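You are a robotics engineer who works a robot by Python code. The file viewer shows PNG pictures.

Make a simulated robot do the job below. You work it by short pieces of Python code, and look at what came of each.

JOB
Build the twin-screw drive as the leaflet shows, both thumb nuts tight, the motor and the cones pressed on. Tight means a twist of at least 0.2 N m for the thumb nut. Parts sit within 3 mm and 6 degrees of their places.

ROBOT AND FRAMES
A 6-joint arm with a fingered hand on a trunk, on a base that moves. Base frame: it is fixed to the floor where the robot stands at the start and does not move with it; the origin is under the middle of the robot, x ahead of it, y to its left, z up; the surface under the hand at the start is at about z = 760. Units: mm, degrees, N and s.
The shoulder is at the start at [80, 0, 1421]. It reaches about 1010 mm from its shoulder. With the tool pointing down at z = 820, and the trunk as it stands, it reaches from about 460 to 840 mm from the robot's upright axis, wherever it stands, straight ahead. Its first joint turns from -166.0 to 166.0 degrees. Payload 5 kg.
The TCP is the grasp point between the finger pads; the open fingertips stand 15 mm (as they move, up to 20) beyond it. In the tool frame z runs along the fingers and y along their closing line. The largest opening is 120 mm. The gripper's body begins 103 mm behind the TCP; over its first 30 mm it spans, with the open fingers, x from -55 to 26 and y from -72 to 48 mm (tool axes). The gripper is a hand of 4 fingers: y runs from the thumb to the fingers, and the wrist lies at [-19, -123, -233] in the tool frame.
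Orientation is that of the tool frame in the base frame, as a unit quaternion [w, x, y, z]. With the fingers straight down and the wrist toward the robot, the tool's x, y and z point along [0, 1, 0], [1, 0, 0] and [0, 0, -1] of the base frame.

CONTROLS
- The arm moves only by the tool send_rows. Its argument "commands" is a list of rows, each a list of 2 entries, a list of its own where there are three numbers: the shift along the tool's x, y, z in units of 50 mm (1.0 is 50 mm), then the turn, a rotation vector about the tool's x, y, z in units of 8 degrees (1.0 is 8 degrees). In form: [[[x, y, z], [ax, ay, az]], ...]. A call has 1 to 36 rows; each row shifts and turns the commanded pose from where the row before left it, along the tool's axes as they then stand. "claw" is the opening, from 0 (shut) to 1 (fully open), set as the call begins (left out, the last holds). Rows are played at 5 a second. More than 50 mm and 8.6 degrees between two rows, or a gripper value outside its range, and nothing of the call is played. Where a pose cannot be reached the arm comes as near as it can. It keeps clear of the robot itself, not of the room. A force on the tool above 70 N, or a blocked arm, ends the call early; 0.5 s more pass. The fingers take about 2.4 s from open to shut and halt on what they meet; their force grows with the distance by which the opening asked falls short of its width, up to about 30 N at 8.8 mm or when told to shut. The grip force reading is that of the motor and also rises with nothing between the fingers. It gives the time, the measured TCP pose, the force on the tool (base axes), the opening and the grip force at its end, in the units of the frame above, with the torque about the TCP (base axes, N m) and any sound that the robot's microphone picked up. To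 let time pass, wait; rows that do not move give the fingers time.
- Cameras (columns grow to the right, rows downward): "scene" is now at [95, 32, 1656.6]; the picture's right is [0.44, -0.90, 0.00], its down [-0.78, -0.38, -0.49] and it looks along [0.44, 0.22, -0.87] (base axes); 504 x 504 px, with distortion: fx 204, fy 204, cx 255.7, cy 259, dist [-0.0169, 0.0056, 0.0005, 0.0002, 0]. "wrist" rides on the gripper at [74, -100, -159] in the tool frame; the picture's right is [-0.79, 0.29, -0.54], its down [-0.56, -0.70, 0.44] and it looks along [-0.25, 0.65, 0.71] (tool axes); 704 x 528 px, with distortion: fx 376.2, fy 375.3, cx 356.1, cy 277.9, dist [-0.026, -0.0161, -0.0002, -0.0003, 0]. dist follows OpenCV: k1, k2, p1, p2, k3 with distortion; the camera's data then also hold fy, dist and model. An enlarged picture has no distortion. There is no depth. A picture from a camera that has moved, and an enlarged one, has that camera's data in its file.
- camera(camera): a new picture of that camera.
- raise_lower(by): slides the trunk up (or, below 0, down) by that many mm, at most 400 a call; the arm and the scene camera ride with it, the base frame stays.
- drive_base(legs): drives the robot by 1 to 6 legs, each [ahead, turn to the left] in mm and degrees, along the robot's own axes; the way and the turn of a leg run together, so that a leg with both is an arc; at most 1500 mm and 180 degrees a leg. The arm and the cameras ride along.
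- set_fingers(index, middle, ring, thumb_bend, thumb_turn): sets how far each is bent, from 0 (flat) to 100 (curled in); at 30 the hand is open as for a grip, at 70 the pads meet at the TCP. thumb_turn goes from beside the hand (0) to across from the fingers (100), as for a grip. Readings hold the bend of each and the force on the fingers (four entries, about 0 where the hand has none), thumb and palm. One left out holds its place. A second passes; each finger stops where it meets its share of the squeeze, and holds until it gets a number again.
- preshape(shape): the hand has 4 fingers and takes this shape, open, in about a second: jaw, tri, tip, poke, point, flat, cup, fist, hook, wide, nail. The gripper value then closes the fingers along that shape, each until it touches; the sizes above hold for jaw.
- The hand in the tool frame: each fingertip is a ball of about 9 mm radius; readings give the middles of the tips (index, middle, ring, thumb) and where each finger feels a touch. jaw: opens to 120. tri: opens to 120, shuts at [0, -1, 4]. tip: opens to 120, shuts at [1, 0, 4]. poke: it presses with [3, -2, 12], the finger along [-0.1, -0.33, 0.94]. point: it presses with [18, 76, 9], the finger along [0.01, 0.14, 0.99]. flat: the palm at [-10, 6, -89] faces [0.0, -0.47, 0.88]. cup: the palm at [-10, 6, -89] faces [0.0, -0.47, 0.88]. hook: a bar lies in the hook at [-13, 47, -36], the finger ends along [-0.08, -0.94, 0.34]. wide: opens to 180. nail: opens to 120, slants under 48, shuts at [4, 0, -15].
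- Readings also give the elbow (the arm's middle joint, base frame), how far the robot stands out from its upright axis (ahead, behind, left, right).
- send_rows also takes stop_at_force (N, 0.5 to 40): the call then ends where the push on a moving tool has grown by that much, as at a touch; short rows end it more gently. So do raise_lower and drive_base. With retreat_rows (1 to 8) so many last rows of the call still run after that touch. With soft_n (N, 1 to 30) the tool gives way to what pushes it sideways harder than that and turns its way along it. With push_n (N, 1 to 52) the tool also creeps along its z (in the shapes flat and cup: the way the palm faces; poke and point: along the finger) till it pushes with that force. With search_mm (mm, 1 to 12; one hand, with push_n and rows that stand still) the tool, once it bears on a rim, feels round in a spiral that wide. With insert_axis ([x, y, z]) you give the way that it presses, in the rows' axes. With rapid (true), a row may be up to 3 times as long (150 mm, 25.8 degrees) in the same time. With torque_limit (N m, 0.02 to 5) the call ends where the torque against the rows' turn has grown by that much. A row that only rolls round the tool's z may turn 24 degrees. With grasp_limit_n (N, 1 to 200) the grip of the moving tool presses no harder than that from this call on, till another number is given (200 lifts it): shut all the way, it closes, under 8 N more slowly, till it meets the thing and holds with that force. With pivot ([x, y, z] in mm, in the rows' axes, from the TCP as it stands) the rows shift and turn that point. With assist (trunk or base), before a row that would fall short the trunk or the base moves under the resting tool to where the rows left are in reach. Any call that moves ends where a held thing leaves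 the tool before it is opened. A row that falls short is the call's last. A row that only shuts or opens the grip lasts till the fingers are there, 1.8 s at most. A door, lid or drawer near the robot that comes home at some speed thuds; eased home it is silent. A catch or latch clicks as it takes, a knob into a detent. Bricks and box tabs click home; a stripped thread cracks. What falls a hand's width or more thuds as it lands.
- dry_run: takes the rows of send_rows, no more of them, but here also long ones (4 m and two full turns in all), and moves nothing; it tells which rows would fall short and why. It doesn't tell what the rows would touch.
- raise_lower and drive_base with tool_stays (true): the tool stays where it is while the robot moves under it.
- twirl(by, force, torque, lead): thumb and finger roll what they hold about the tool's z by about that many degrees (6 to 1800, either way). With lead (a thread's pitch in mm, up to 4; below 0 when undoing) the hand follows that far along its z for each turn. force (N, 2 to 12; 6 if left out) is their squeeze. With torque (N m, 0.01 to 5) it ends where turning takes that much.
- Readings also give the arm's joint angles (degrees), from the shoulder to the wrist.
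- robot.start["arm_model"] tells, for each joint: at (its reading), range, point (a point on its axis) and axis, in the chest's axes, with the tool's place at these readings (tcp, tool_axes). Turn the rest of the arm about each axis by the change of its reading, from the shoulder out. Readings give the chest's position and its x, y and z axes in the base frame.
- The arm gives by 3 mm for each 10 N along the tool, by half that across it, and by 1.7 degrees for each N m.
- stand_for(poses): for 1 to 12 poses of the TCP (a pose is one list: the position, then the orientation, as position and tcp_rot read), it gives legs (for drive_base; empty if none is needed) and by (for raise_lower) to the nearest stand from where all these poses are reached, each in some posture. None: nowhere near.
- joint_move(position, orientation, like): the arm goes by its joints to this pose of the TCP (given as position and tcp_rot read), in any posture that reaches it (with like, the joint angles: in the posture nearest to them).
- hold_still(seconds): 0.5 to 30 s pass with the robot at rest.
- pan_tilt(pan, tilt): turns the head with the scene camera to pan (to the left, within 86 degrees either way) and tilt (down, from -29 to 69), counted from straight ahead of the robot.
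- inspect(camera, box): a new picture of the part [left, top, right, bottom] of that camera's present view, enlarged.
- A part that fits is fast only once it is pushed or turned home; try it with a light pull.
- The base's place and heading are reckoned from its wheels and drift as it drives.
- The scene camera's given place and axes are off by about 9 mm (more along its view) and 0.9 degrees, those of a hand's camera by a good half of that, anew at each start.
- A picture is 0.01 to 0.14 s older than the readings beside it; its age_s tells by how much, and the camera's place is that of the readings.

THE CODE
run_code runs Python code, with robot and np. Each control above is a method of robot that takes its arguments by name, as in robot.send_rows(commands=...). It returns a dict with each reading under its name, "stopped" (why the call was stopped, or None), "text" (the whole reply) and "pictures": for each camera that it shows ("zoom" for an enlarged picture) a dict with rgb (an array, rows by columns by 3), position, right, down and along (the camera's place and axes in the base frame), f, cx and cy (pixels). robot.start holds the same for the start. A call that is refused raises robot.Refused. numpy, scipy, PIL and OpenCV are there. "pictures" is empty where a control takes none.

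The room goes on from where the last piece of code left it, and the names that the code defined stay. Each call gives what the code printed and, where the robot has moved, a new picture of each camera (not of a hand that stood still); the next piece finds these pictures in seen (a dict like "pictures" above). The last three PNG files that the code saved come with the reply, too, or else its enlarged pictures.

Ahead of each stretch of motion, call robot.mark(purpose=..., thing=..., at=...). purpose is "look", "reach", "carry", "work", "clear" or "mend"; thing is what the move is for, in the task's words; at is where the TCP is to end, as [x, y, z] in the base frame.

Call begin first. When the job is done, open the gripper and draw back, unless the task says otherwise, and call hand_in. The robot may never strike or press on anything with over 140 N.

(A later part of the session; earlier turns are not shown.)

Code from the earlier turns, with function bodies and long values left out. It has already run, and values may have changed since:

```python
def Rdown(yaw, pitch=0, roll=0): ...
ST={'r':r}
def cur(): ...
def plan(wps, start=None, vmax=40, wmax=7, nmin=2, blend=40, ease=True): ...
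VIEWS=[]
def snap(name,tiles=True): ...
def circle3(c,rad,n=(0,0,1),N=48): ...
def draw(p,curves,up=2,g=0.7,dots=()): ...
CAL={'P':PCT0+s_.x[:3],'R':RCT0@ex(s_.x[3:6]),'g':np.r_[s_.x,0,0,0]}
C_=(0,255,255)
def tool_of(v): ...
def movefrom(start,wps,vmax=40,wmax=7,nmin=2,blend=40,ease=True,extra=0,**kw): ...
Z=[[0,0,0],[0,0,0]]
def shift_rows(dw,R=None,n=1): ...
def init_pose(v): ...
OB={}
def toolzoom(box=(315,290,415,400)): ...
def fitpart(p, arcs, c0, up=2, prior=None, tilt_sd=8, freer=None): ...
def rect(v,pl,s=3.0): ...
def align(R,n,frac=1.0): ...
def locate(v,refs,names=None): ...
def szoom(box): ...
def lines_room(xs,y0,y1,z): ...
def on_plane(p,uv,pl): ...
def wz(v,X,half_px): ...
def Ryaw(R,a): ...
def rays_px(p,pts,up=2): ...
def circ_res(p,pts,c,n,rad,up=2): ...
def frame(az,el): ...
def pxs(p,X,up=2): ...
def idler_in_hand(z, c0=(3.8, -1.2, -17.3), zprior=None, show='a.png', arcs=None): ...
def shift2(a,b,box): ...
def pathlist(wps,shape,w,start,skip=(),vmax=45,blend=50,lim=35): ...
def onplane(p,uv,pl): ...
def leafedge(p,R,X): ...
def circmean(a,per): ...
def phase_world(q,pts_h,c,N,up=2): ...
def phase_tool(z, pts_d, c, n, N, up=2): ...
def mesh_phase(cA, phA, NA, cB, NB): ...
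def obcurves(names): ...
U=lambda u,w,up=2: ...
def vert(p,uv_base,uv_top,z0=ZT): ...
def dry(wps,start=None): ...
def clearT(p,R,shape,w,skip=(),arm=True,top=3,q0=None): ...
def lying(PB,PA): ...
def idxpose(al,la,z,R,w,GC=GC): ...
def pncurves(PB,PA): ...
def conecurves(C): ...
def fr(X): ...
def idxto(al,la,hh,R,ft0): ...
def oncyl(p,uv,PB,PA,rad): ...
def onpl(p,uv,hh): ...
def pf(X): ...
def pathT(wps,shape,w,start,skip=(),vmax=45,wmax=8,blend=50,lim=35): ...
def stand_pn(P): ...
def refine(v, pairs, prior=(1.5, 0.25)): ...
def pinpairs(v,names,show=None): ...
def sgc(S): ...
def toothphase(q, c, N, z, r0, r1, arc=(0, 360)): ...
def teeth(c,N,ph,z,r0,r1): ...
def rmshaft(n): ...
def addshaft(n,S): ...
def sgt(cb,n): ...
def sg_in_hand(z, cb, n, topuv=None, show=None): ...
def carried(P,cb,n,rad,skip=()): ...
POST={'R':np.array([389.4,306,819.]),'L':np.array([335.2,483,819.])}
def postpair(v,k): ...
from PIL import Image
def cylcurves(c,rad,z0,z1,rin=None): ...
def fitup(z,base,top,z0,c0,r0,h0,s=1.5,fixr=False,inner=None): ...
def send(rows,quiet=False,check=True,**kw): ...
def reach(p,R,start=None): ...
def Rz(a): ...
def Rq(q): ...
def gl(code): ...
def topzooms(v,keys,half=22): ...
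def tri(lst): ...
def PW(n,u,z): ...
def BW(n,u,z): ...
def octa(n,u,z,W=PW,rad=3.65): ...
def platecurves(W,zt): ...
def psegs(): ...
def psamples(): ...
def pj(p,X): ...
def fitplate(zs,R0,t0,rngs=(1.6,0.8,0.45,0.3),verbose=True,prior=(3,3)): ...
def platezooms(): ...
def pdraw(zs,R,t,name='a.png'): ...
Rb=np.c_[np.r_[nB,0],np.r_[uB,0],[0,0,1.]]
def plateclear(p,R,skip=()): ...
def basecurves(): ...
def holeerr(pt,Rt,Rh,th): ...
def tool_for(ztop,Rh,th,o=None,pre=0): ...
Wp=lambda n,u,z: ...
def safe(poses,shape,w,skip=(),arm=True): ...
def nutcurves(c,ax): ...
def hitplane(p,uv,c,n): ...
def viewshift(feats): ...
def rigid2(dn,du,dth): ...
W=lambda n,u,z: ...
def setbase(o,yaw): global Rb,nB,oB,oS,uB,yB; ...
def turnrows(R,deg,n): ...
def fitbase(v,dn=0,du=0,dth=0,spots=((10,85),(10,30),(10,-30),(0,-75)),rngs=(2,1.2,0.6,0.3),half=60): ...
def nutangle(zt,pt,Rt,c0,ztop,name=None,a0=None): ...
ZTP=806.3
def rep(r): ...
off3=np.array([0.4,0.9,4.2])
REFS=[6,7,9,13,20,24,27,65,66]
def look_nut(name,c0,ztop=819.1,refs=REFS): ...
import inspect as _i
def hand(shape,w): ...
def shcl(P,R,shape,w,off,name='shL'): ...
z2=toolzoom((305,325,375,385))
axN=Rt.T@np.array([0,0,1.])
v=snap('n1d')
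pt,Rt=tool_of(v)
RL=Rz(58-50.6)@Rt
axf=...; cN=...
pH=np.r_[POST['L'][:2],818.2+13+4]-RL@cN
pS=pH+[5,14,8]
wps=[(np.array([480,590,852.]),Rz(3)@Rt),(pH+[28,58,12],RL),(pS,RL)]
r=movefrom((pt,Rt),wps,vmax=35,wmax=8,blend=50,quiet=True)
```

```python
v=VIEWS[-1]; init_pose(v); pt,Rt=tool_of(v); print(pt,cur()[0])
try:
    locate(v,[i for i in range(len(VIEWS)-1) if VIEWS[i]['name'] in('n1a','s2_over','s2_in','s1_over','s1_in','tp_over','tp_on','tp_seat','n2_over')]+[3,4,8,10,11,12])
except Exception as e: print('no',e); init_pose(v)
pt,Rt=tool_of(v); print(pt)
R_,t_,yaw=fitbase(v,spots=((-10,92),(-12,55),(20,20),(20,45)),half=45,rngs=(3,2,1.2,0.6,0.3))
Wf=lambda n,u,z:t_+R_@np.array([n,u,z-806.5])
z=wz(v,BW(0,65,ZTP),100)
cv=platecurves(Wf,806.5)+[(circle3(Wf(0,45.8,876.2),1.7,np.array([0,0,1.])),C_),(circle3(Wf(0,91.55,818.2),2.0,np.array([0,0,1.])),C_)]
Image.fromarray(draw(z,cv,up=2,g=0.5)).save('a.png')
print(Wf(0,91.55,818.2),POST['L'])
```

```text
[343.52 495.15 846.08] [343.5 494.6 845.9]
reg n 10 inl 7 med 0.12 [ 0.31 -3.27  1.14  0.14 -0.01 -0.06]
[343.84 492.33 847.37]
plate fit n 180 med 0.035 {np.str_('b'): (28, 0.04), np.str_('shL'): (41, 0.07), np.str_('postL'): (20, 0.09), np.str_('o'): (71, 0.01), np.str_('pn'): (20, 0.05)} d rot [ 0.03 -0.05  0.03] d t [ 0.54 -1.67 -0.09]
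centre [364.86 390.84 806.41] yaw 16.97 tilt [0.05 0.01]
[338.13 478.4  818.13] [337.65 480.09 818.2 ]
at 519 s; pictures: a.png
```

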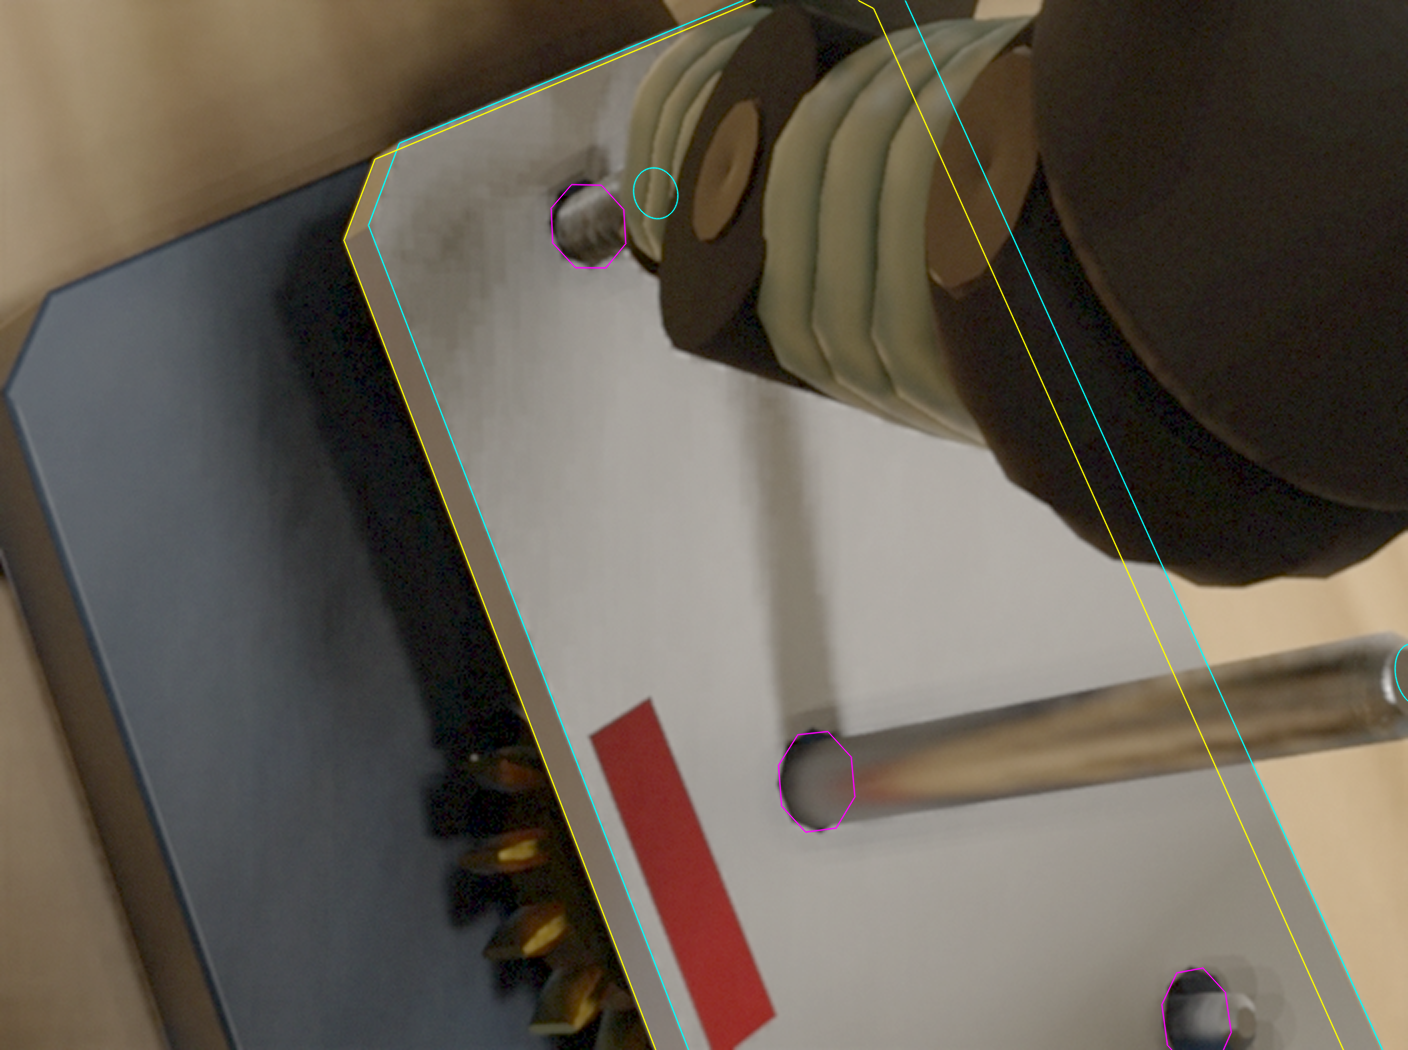

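```python
setbase((364.6,391.2),16.97); OB['nutR']=('c',POST['R'][:2].copy(),12.8,819.1,806)
SPL=((-10,92),(-12,55),(20,20),(20,45))
def relbase(v,spots=SPL,half=45,rngs=(3,2,1.2,0.6,0.3),show=None):
    """re-anchor the view on the top plate (canonical frame: plate top at 806.4)"""
    R_,t_,yaw=fitbase(v,spots=spots,half=half,rngs=rngs)
    A=Rb@R_.T; t0=BW(0,0,806.4); P,R=v['pose']; v['pose']=(t0+A@(P-t_),A@R)
    return tool_of(v)
pt,Rt=relbase(v); print(pt,Rt@axf)
pH=np.r_[POST['L'][:2],818.2+13+2.5]-Rt@cN; d=pH-pt; print(d)
r=movefrom((pt,Rt),[(pH+[0,0,3],Rt),(pH,Rt)],vmax=7,blend=4,quiet=True); rep(r)
v=snap('n1f',tiles=False); init_pose(v); pt,Rt=relbase(v); print(pt,cur()[0])
z2=toolzoom((305,325,375,385))
print('nut top',pt+Rt@cN-np.r_[POST['L'][:2],831.2],'axis',Rt@axf, 'bottom',pt+Rt@(cN+13*axf)-POST['L'])
Image.fromarray(draw(z2,nutcurves(cN,-axf),up=2,g=0.5)).save('a.png')
```

```text
plate fit n 179 med 0.034 {np.str_('b'): (28, 0.05), np.str_('shL'): (38, 0.07), np.str_('postL'): (21, 0.09), np.str_('o'): (72, 0.01), np.str_('pn'): (20, 0.05)} d rot [ 0.05 -0.06 -0.01] d t [ 0.25 -0.36 -0.11]
centre [364.85 390.84 806.39] yaw 16.96 tilt [0.07 0.03]
[343.61 492.73 847.31] [-0.01  0.02 -1.  ]
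[ -4.94 -13.8  -11.79]
  yaw 57.7 F tool [ 0.9 -0.1  0.8] Mz 0.01 w 23.4 ff [6.2, 0.0, 6.1] tips [[1.2, 18.9, 3.9], [-0.3, -19.8, 2.9]] touch [[0.9, 12.0, 3.8], None, None, [1.6, -13.4, 2.0]]
plate fit n 167 med 0.031 {np.str_('b'): (29, 0.03), np.str_('shL'): (39, 0.07), np.str_('postL'): (11, 0.05), np.str_('o'): (68, 0.02), np.str_('pn'): (20, 0.05)} d rot [-0.07  0.07 -0.2 ] d t [ 0.51  1.69 -1.08]
centre [365.11 392.89 805.42] yaw 16.77 tilt [-0.09 -0.05]
[338.74 479.39 835.73] [339.5 481.8 834. ]
nut top [0.07 0.46 2.71] axis [-0.01  0.02 -1.  ] bottom [0.   0.66 2.71]
at 520 s; pictures: scene, wrist, a.png
```

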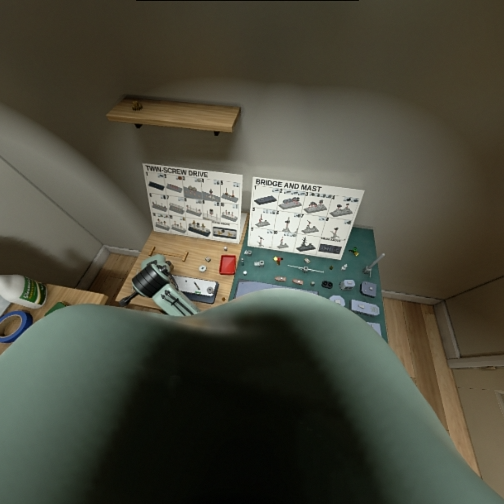

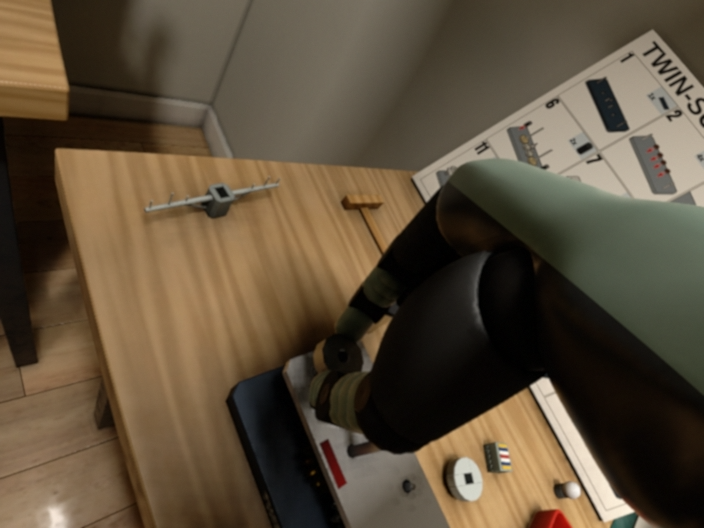

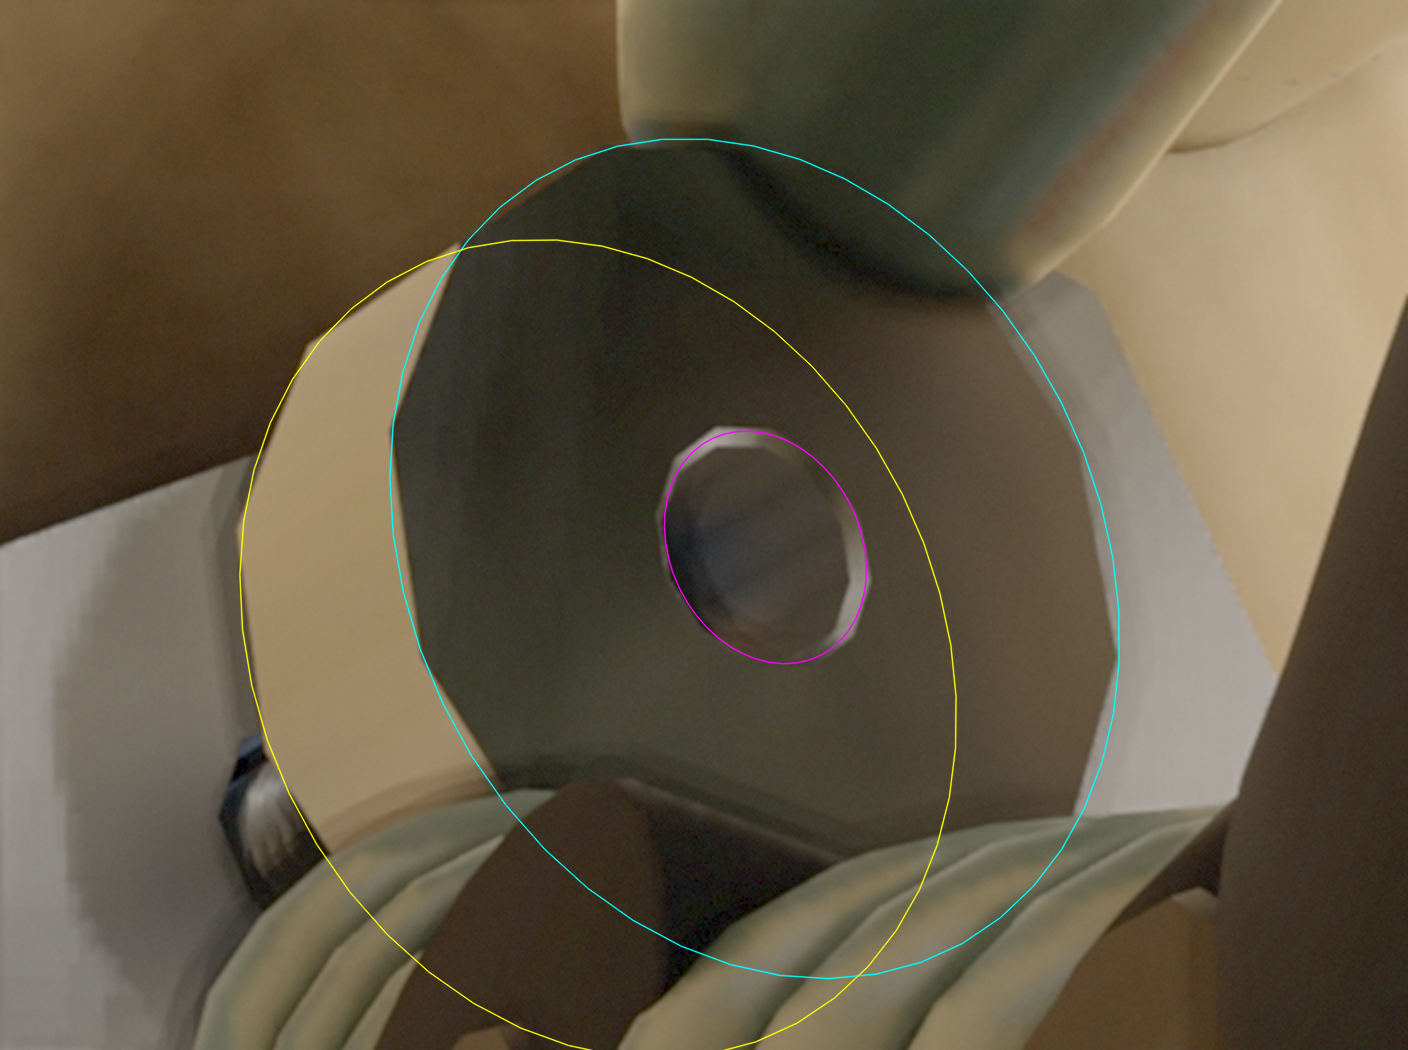

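```python
r=send(shift_rows([-0.1,-0.55,-1.2],Rt,1)+shift_rows([0,0,-10.5],Rt,8),stop_at_force=3,quiet=True); print(r['stopped']); rep(r)
v=snap('n1g',tiles=False); init_pose(v); pt,Rt=relbase(v); print(pt,cur()[0])
z2=toolzoom((305,325,375,385))
print('nut top',pt+Rt@cN-np.r_[POST['L'][:2],819.2])
Image.fromarray(draw(z2,nutcurves(cN,-axf),up=2,g=0.5)).save('a.png')
```

```text
NOTE ["stopped in row 8: the force on the tool changed by as much as was asked; the commanded pose now lies on the row's line, as far along as the tool got"]
stopped in row 8: the force on the tool changed by as much as was asked; the commanded pose now lies on the row's line, as far along as the tool got
  yaw 57.7 F tool [ 1.2 -1.  -0.6] Mz -0.04 w 23.4 ff [6.0, 0.0, 7.1] tips [[0.5, 18.1, 3.5], [0.8, -20.8, 2.0]] touch [[1.1, 12.8, 3.5], None, None, [1.1, -13.3, 3.0]]
plate fit n 152 med 0.034 {np.str_('b'): (29, 0.03), np.str_('shL'): (38, 0.09), np.str_('postL'): (3, 0.08), np.str_('o'): (61, 0.02), np.str_('pn'): (21, 0.08)} d rot [-0.09  0.09 -0.17] d t [-0.52  2.19 -0.64]
centre [364.08 393.39 805.86] yaw 16.8 tilt [-0.11 -0.06]
[338.26 478.58 826.26] [338.  480.7 825.2]
nut top [-0.41 -0.35  5.24]
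at 523 s; pictures: scene, wrist, a.png
```

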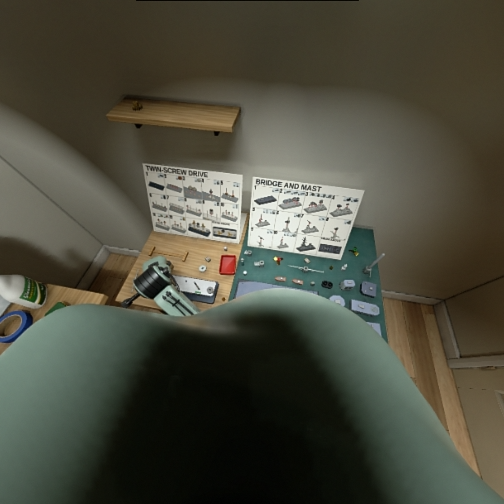

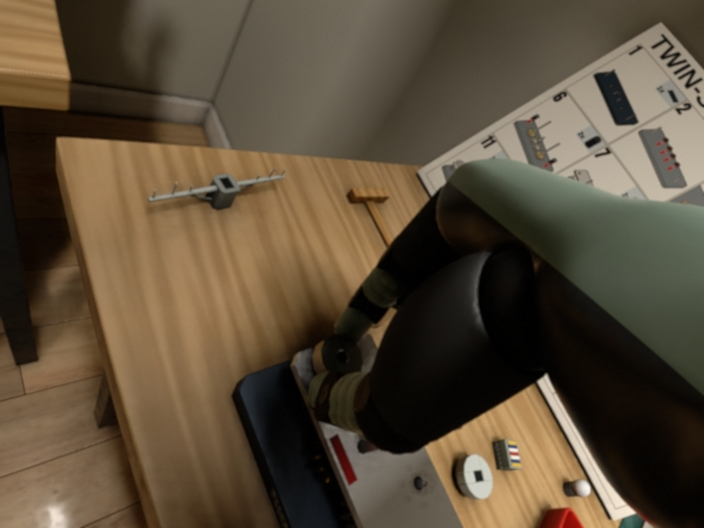

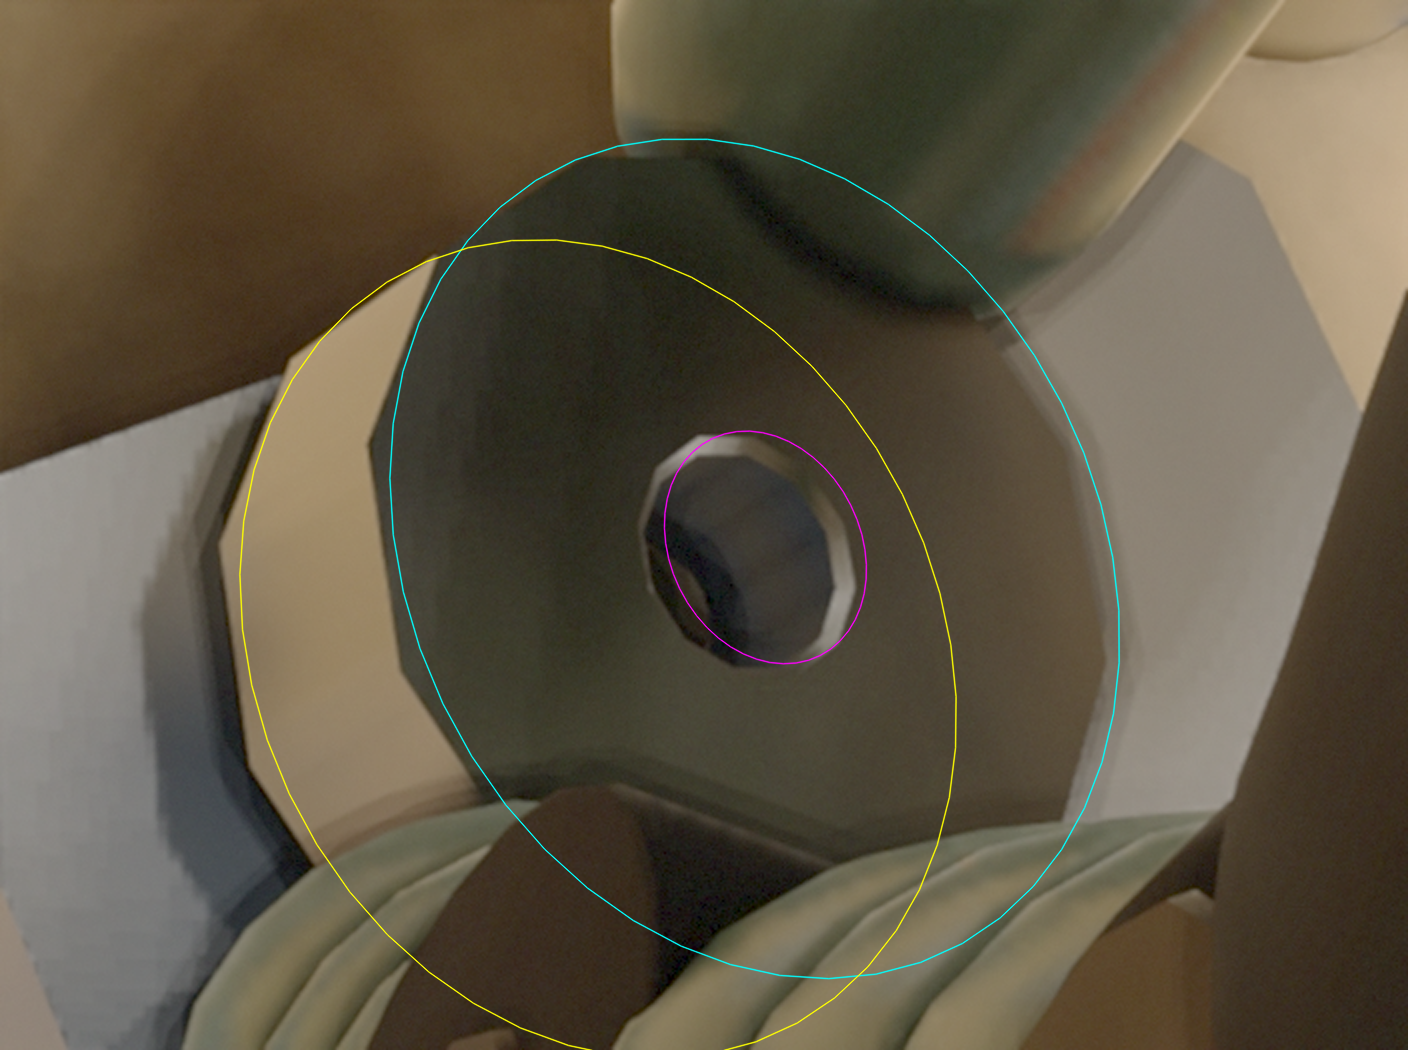

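```python
r=send(shift_rows([0.1,0.25,-0.6],Rt,1)+shift_rows([0,0,-2.2],Rt,3)+[Z,Z],stop_at_force=3.5,quiet=True); print(r['stopped']); rep(r)
v=snap('n1h',tiles=False); init_pose(v); pt,Rt=relbase(v); print(pt,cur()[0])
z2=toolzoom((305,325,375,385))
print('nut top',pt+Rt@cN-np.r_[POST['L'][:2],819.2])
ia=draw(z2,nutcurves(Rt.T@(np.r_[POST['L'][:2],822.6]-pt),Rt.T@np.array([0,0,1.])),up=2,g=0.5)
Image.fromarray(ia).save('a.png')
```

```text
NOTE ["stopped in row 5: the force on the tool changed by as much as was asked; the commanded pose now lies on the row's line, as far along as the tool got"]
stopped in row 5: the force on the tool changed by as much as was asked; the commanded pose now lies on the row's line, as far along as the tool got
  yaw 57.7 F tool [ 1.1 -0.5 -1.1] Mz 0.02 w 23.5 ff [6.1, 0.0, 7.3] tips [[0.5, 18.1, 3.5], [0.8, -20.8, 2.0]] touch [[1.4, 11.6, 3.8], None, None, [1.1, -12.8, 3.0]]
plate fit n 154 med 0.034 {np.str_('b'): (29, 0.03), np.str_('shL'): (40, 0.09), np.str_('postL'): (4, 0.16), np.str_('o'): (60, 0.02), np.str_('pn'): (21, 0.05)} d rot [ 0.1   0.13 -0.03] d t [-0.51  2.25 -0.73]
centre [364.09 393.45 805.77] yaw 16.94 tilt [-0.1   0.14]
[338.58 478.88 825.7 ] [338.2 480.9 824.9]
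nut top [-0.08 -0.06  4.68]
at 524 s; pictures: scene, wrist, a.png
```

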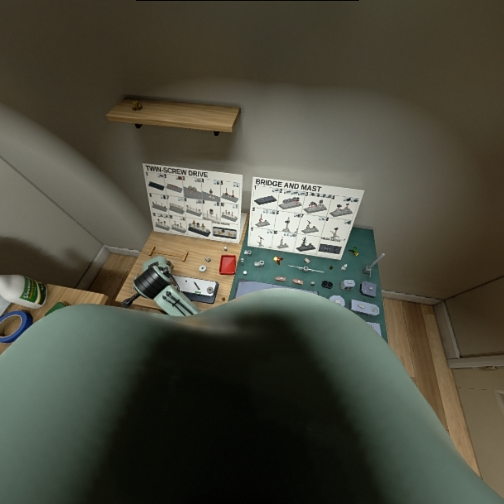

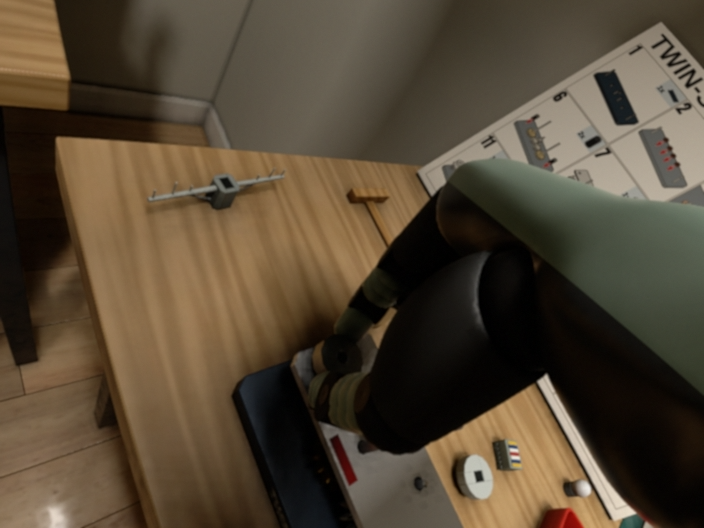

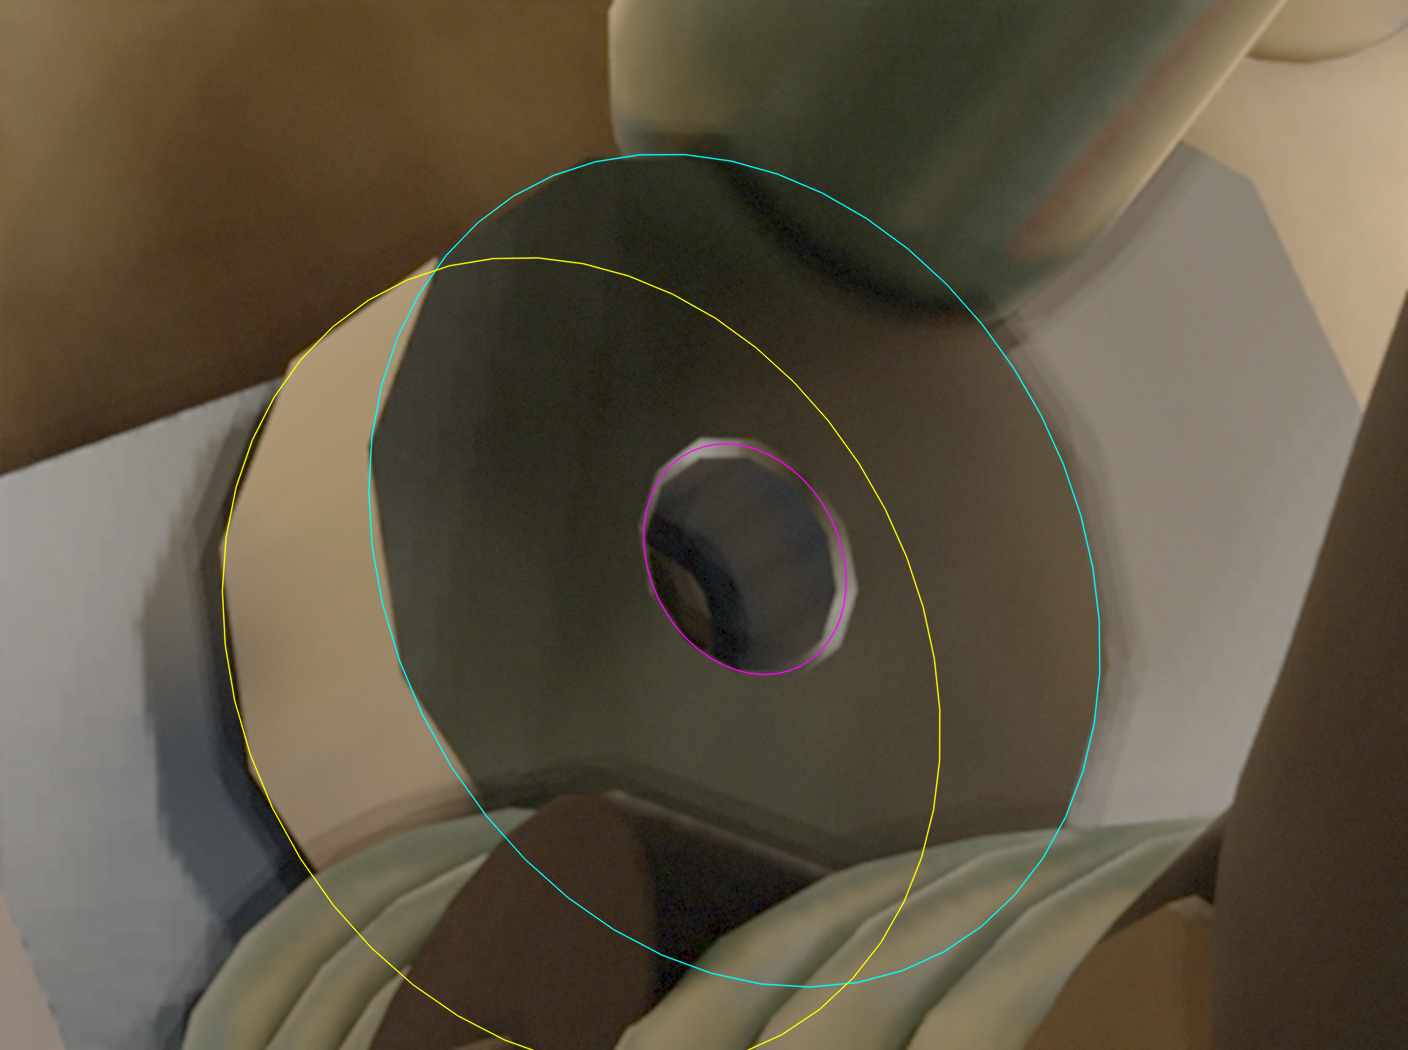

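```python
robot.mark(purpose='work',thing='left thumb nut',at=[338,481,821.5])
r=send(shift_rows([0,0,-1.0],Rt,1),quiet=True); rep(r)
r=robot.twirl(by=720,force=6,torque=0.1,lead=1); ST['r']=r; print(r['text'][:700])
def look_L(name,ztop=None):
    v=snap(name,tiles=False); init_pose(v); pt,Rt=relbase(v)
    z2=toolzoom((300,315,385,390))
    best=[]
    import io,contextlib
    for zt in ([ztop] if ztop else np.arange(819,823.1,1.0)):
        with contextlib.redirect_stdout(io.StringIO()): xa,ia=nutangle(z2,pt,Rt,POST['L'][:2],zt)
        best.append((np.linalg.norm(xa[:2]-POST['L'][:2]),zt,xa,ia))
    b=min(best,key=lambda x:x[0]); xa=b[2]
    # slide along the view ray to the post's axis
    cam=pt+Rt@CAL['P']; X=np.r_[xa[:2],b[1]]; dr=(X-cam)/(X-cam)[2]; s=-((X[:2]-POST['L'][:2])@dr[:2])/(dr[:2]@dr[:2]); X2=X+s*dr
    print('tcp',pt.round(2),'nut top',X2.round(2),'off axis',(X2[:2]-POST['L'][:2]).round(2),'az',round(xa[2]%30,1),'in tool',(Rt.T@(X2-pt)).round(2))
    Image.fromarray(b[3]).resize((1056,int(1056*b[3].shape[0]/b[3].shape[1]))).save('a.png'); return pt,Rt,X2
pt,Rt,X=look_L('n1i')
```

```text
yaw 57.7 F tool [ 0.5 -2.6 -1.9] Mz 0.01 w 23.5 ff [5.5, 0.0, 8.2] tips [[0.5, 18.1, 3.5], [0.8, -20.8, 2.0]] touch [[0.8, 10.7, 4.8], None, None, [0.8, -13.9, 2.4]]
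time: 560.6
position: [338.8, 481.1, 821.9]
tcp_rot: [0.003, 0.278, 0.961, 0.016]
ft_force: [-0.6, -0.6, 2.2]
moment: [-0.05, 0.03, 0.0]
grip_width: 29.3
finger_force: 0.0
shape: tip
bend: [61.0, 95.0, 98.0, 61.0, 100.0]
finger forces: [0.0, 0.0, 0.0, 0.0, 0.1, 0.0]
fingertips: [[7.4, 21.9, 4.2], [-11.6, -4.0, -60.1], [-33.9, -7.4, -70.0], [-4.2, -24.8, 2.4]]
joint angles: [-77.7, 3.2, 0.0, 120.0, -12.3, -86.2, 16.9]
elbow: [222.1, 60.7, 895.6]
trunk travel left (down, up): [-580.0, 260.0]
robot x, y, heading: [132.3, 2.4, -0.0]
stands out: [296.0, 296.0, 536.0, 338.0]
chest position: [129.3, 1.3, 1301.8]
chest axes: [[1.0, 0.0014, 0.0001], [-0.0014, 1.0, -0.0001], [-0.0001, 0.0001, 1.0]]
he
plate fit n 157 med 0.039 {np.str_('b'): (28, 0.02), np.str_('shL'): (40, 0.11), np.str_('postL'): (4, 0.07), np.str_('o'): (64, 0.02), np.str_('pn'): (21, 0.08)} d rot [-0.08  0.16 -0.05] d t [-0.63  1.68 -0.47]
centre [363.97 392.88 806.03] yaw 16.92 tilt [-0.18 -0.03]
tcp [338.93 479.57 822.6 ] nut top [337.89 478.73 820.1 ] off axis [ 0.01 -0.03] az 24.4 in tool [ 0.43 -1.35  2.45]
at 561 s; pictures: scene, wrist, a.png
```

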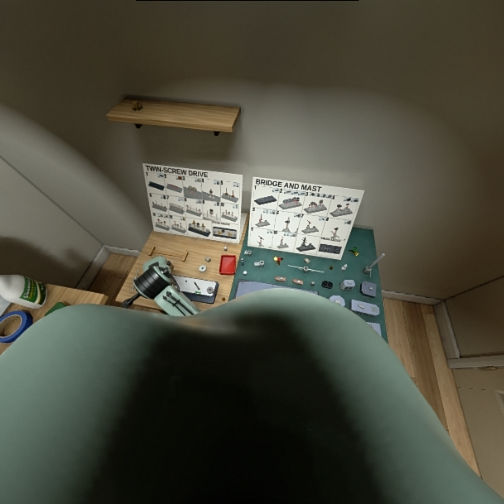

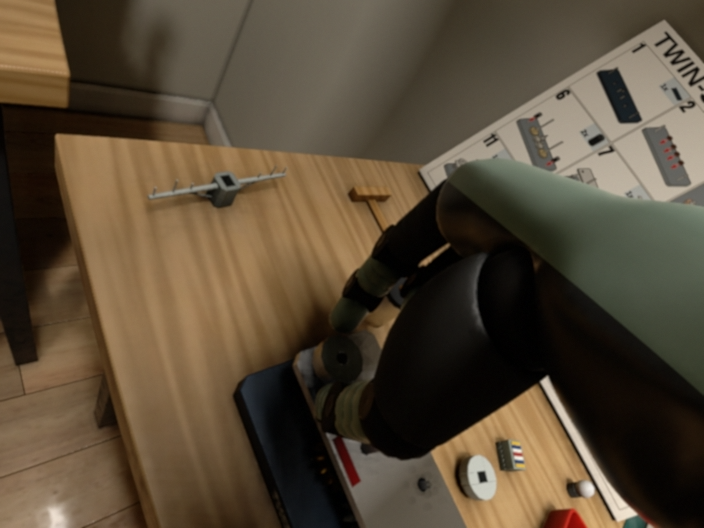

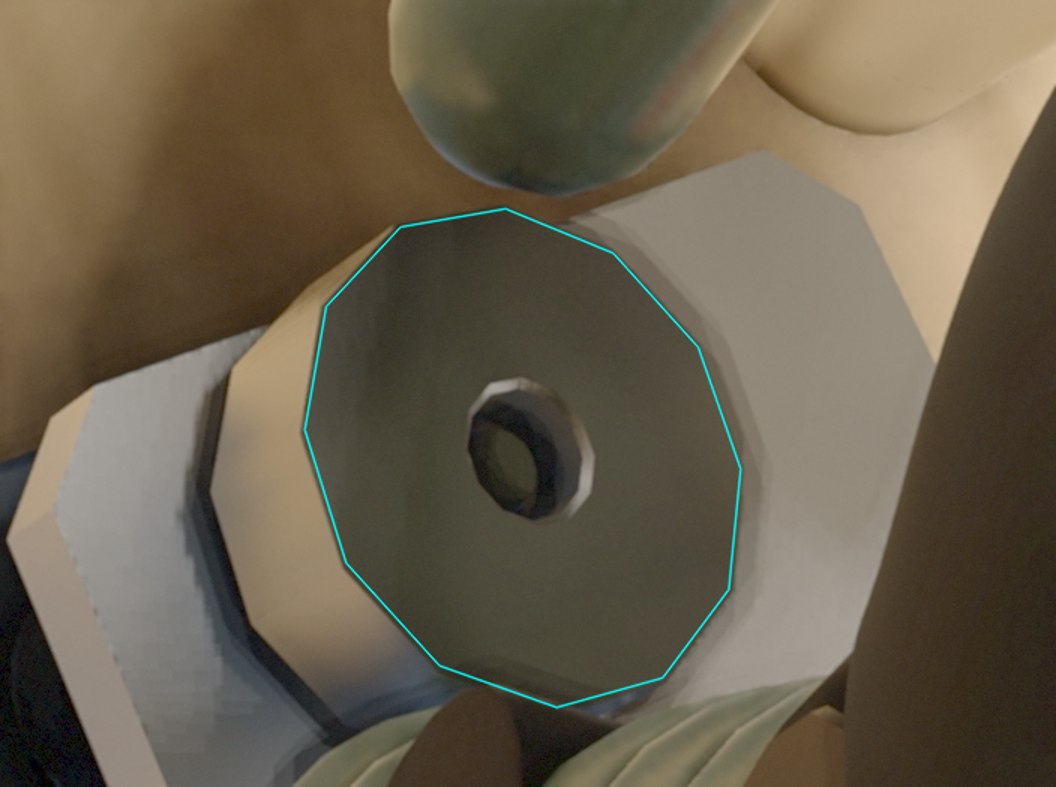

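```python
r=robot.twirl(by=520,force=7,torque=0.1,lead=1); ST['r']=r
print([l for l in r['text'].split('\n') if not any(l.startswith(k) for k in ('chest','head','joint','elbow','trunk','robot','stands','tcp','bend'))])
pt,Rt,X=look_L('n1j')
```

```text
['time: 597.8', 'position: [339.7, 482.0, 821.3]', 'ft_force: [0.0, 0.4, 0.5]', 'mean force: [-0.13, -0.07, -0.14]', 'moment: [-0.02, 0.0, -0.02]', 'grip_width: 22.3', 'finger_force: 0.1', 'shape: tip', 'finger forces: [0.0, 0.1, 0.3, 0.1, 0.3, 0.0]', 'fingertips: [[1.6, 18.9, 4.8], [-10.7, -1.5, -70.2], [-32.8, -4.5, -76.7], [-2.1, -24.9, 3.9]]', 'touch: [-, -, [-42.6, -3.1, -54.3], -]', 'fingers rolled: 408.0', 'strokes: 11', 'stopped: the twist at the wrist rose to the torque asked for']
plate fit n 32 med 0.092 {np.str_('postL'): (6, 0.07), np.str_('o'): (12, 0.06), np.str_('b'): (14, 0.1)} d rot [-2.59  5.87 -5.63] d t [-8.07 -1.54 -2.39]
centre [356.53 389.66 804.11] yaw 11.28 tilt [-6.31 -1.08]
tcp [336.04 480.56 825.6 ] nut top [337.89 479.25 820.98] off axis [0.01 0.49] az 21.0 in tool [-2.16  0.41  4.66]
at 598 s; pictures: scene, wrist, a.png
```

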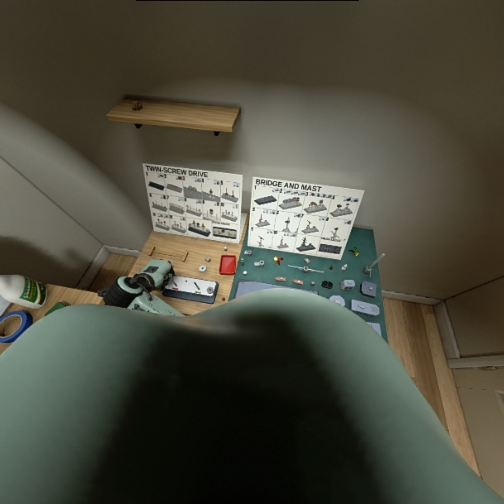

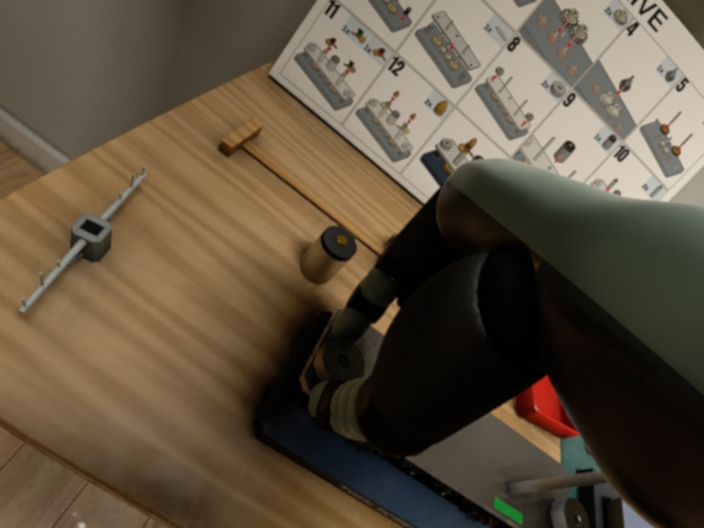

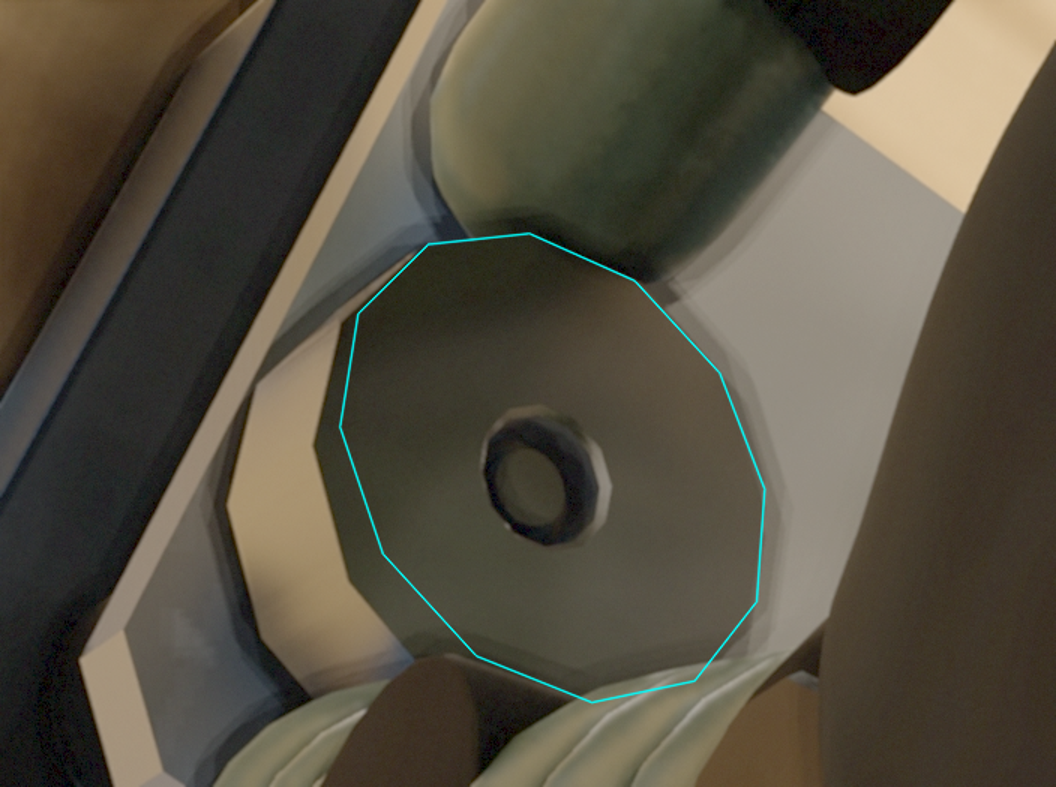

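```python
print(r['text'])
v=snap('n1k'); locate(v,REFS); pt,Rt=tool_of(v); print(pt,np.degrees(np.arctan2(Rt[1,1],Rt[0,1])),Rt[:,2])
z=wz(v,BW(0,60,ZTP),130)
Image.fromarray(draw(z,platecurves(BW,806.4),up=2,g=0.5)).save('a.png')
```

```text
time: 597.8
position: [339.7, 482.0, 821.3]
tcp_rot: [-0.006, 0.566, 0.824, 0.021]
ft_force: [0.0, 0.4, 0.5]
mean force: [-0.13, -0.07, -0.14]
moment: [-0.02, 0.0, -0.02]
grip_width: 22.3
finger_force: 0.1
shape: tip
bend: [62.0, 100.0, 100.0, 62.0, 100.0]
finger forces: [0.0, 0.1, 0.3, 0.1, 0.3, 0.0]
fingertips: [[1.6, 18.9, 4.8], [-10.7, -1.5, -70.2], [-32.8, -4.5, -76.7], [-2.1, -24.9, 3.9]]
touch: [-, -, [-42.6, -3.1, -54.3], -]
joint angles: [-87.2, 8.7, 0.0, 113.0, -34.7, -100.1, 53.9]
elbow: [213.2, 100.3, 906.1]
trunk travel left (down, up): [-580.0, 260.0]
robot x, y, heading: [132.3, 2.4, -0.0]
stands out: [296.0, 296.0, 520.0, 338.0]
chest position: [129.4, 1.3, 1301.8]
chest axes: [[1.0, 0.0014, 0.0], [-0.0014, 1.0, -0.0001], [0.0, 0.0001, 1.0]]
head pan, tilt: [26.2, 60.6]
fingers rolled: 408.0
strokes: 11
stopped: the twist at the wrist rose to the torque asked for
reg n 281 inl 279 med 0.02 [ 0.55 -2.45 -0.31  0.21 -0.03 -0.07]
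[339.72 480.24 821.46] 21.220260296132725 [ 0.02  0.04 -1.  ]
at 598 s; pictures: a.png
```

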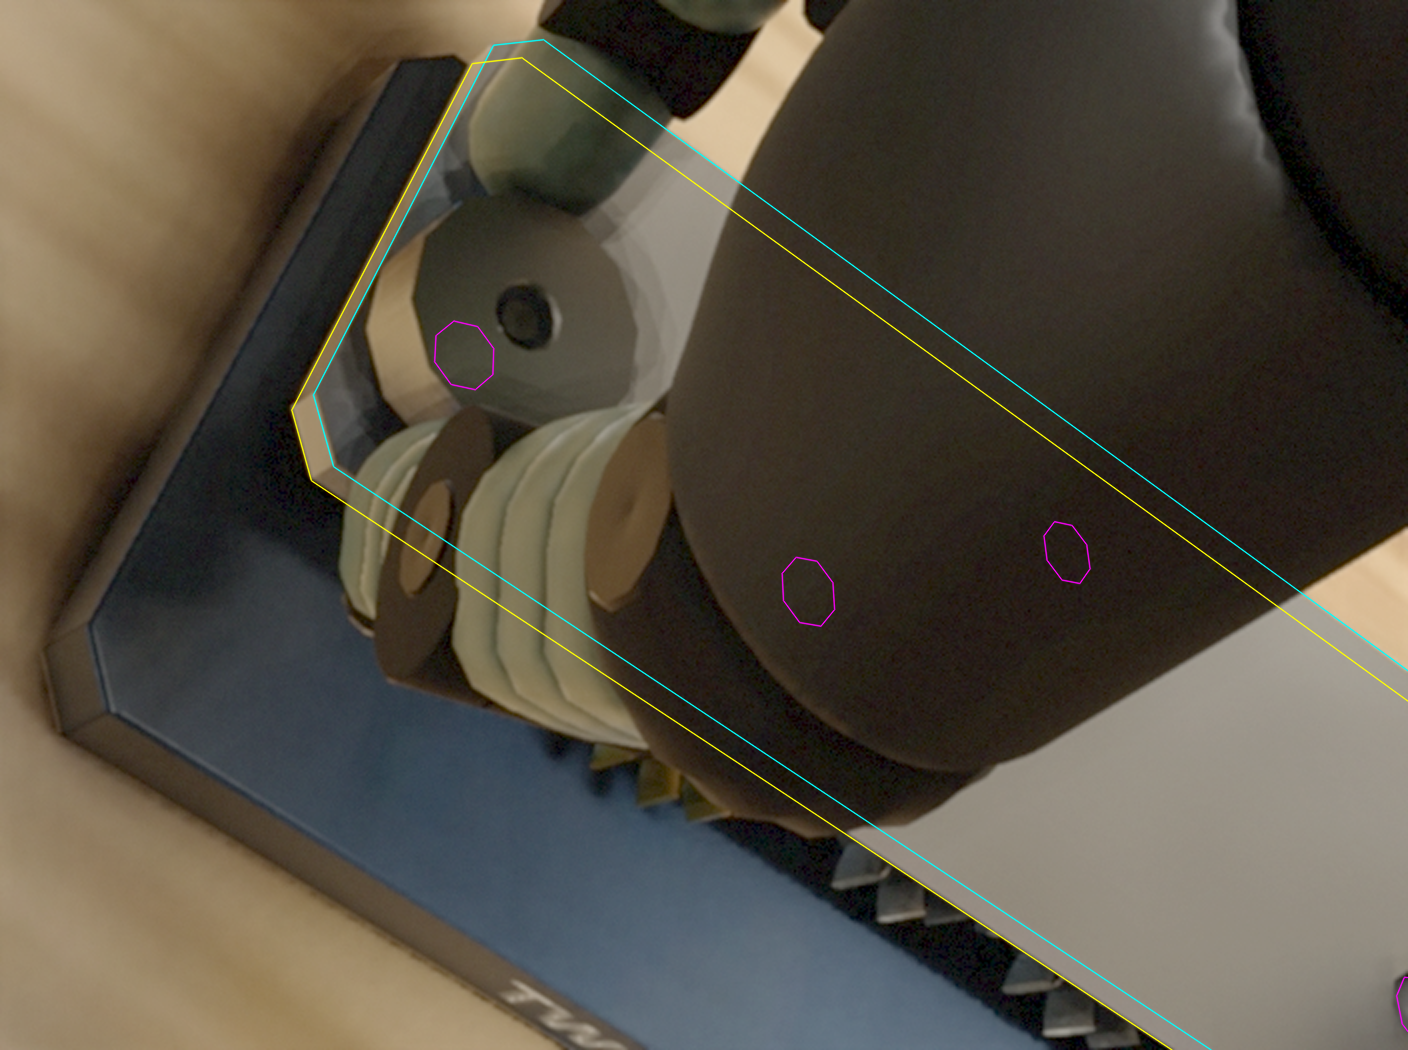

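```python
pt,Rt=tool_of(v)
OB['nutL']=('c',POST['L'][:2].copy(),12.8,819.2,806)
R3=Rdown(76,-1,-4); PL=np.r_[POST['L'][:2],817.3]; p3=PL-R3@off3
print(p3,[ (y,shcl(PL,Rdown(y,-1,-4),'tri',27,off3)) for y in (36,40,44,70,76,80)])
pu=p3+[0,0,20]
wps=[(pt+[0,0,10],Rt),(pu,R3)]
P=plan(wps,(pt,Rt),12,8,2,8,True)
print([clearT(p,R,'tip',30,top=1,skip=('nutL','postL'))[0][0] for p,R in P])
print([clearT(pu,R3,'tri',w,top=2)[0] for w in (30,60,90,120)])
print(reach(p3,R3),reach(p3,Rdown(40,-1,-4)))
```

```text
[337.78 477.94 821.53] [(36, (5.3, 47)), (40, (6.6, 47)), (44, (8.1, 47)), (70, (13.1, 19)), (76, (9.2, 19)), (80, (6.6, 19))]
[('shL', -1.8, 47), ('shL', -1.7, 48), ('shL', -0.2, 49), ('shL', 3.4, 49), ('shL', 7.6, 49), ('shL', 12.1, 49), ('top', 15.9, 15), ('top', 17.5, 15), ('shL', 13.6, 19), ('shL', 10.6, 19), ('shL', 9.1, 19)]
[[('shL', 9.1, 19), ('nutL', 12.0, 0)], [('shL', 9.9, 15), ('top', 21.2, 15)], [('shL', 15.2, 15), ('top', 23.0, 15)], [('shL', 23.4, 21), ('top', 26.4, 15)]]
every row is in reach every row is in reach
at 598 s; pictures: scene, wrist
```

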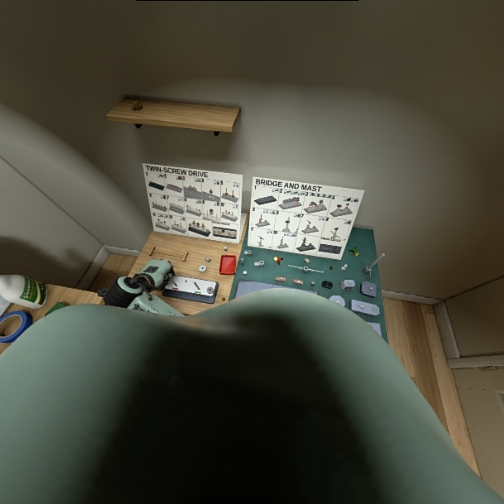

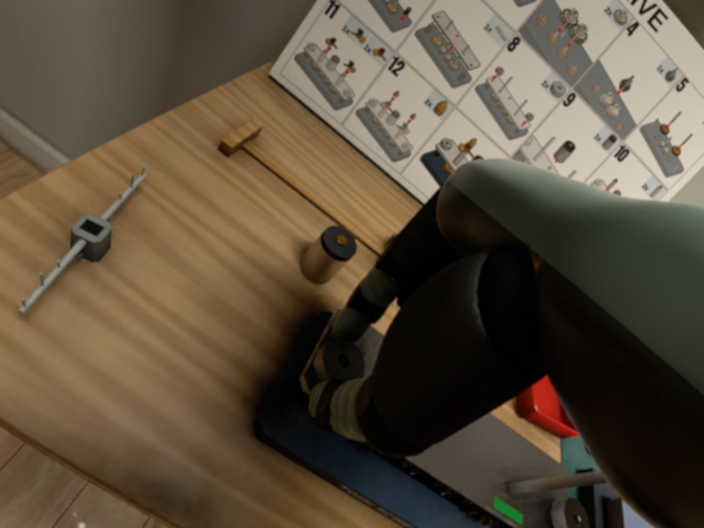

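```python
robot.mark(purpose='reach',thing='left thumb nut',at=[float(x) for x in p3])
R70=Rdown(68,-1,-4)
wps=[(pt+[0,0.5,13],Rt),(pu,R70)]
r=movefrom((pt,Rt),wps,vmax=12,wmax=8,blend=6,quiet=True); rep(r); print(r['fingertips'],r['finger forces'])
if max(r['finger forces'])<1:
    r=robot.preshape(shape='tri'); ST['r']=r; print(r['fingertips'],r['finger forces'],r['touch'] if 'touch' in r else None)
    v=snap('n1l',tiles=False); init_pose(v); pt,Rt=relbase(v); print(pt,pu)
```

```text
yaw 67.8 F tool [-0.6 -0.1  1.2] Mz 0.01 w 22.6 ff [0.0, 0.1, 0.0] tips [[1.3, 21.3, 4.6], [0.3, -22.5, 4.0]] touch None
[[1.3, 21.3, 4.6], [-12.0, -5.5, -56.4], [-33.1, -9.2, -65.9], [0.3, -22.5, 4.0]] [0.0, 0.1, 0.1, 0.1, 0.0, 0.0]
[[9.6, 69.0, 4.7], [-10.7, 63.8, 4.0], [-33.1, -9.2, -65.9], [0.0, -69.2, 2.8]] [0.0, 0.0, 0.1, 0.0, 0.0, 0.0] None
plate fit n 109 med 0.018 {np.str_('shL'): (6, 0.19), np.str_('o'): (56, 0.01), np.str_('b'): (25, 0.02), np.str_('pn'): (22, 0.07)} d rot [-0.06  0.1  -0.15] d t [ 0.03  1.72 -1.93]
centre [364.63 392.92 804.57] yaw 16.82 tilt [-0.11 -0.03]
[337.19 477.59 842.22] [337.78 477.94 841.53]
at 601 s; pictures: scene, wrist, 2578_zoom.png, 2579_zoom.png, 2580_zoom.png
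```

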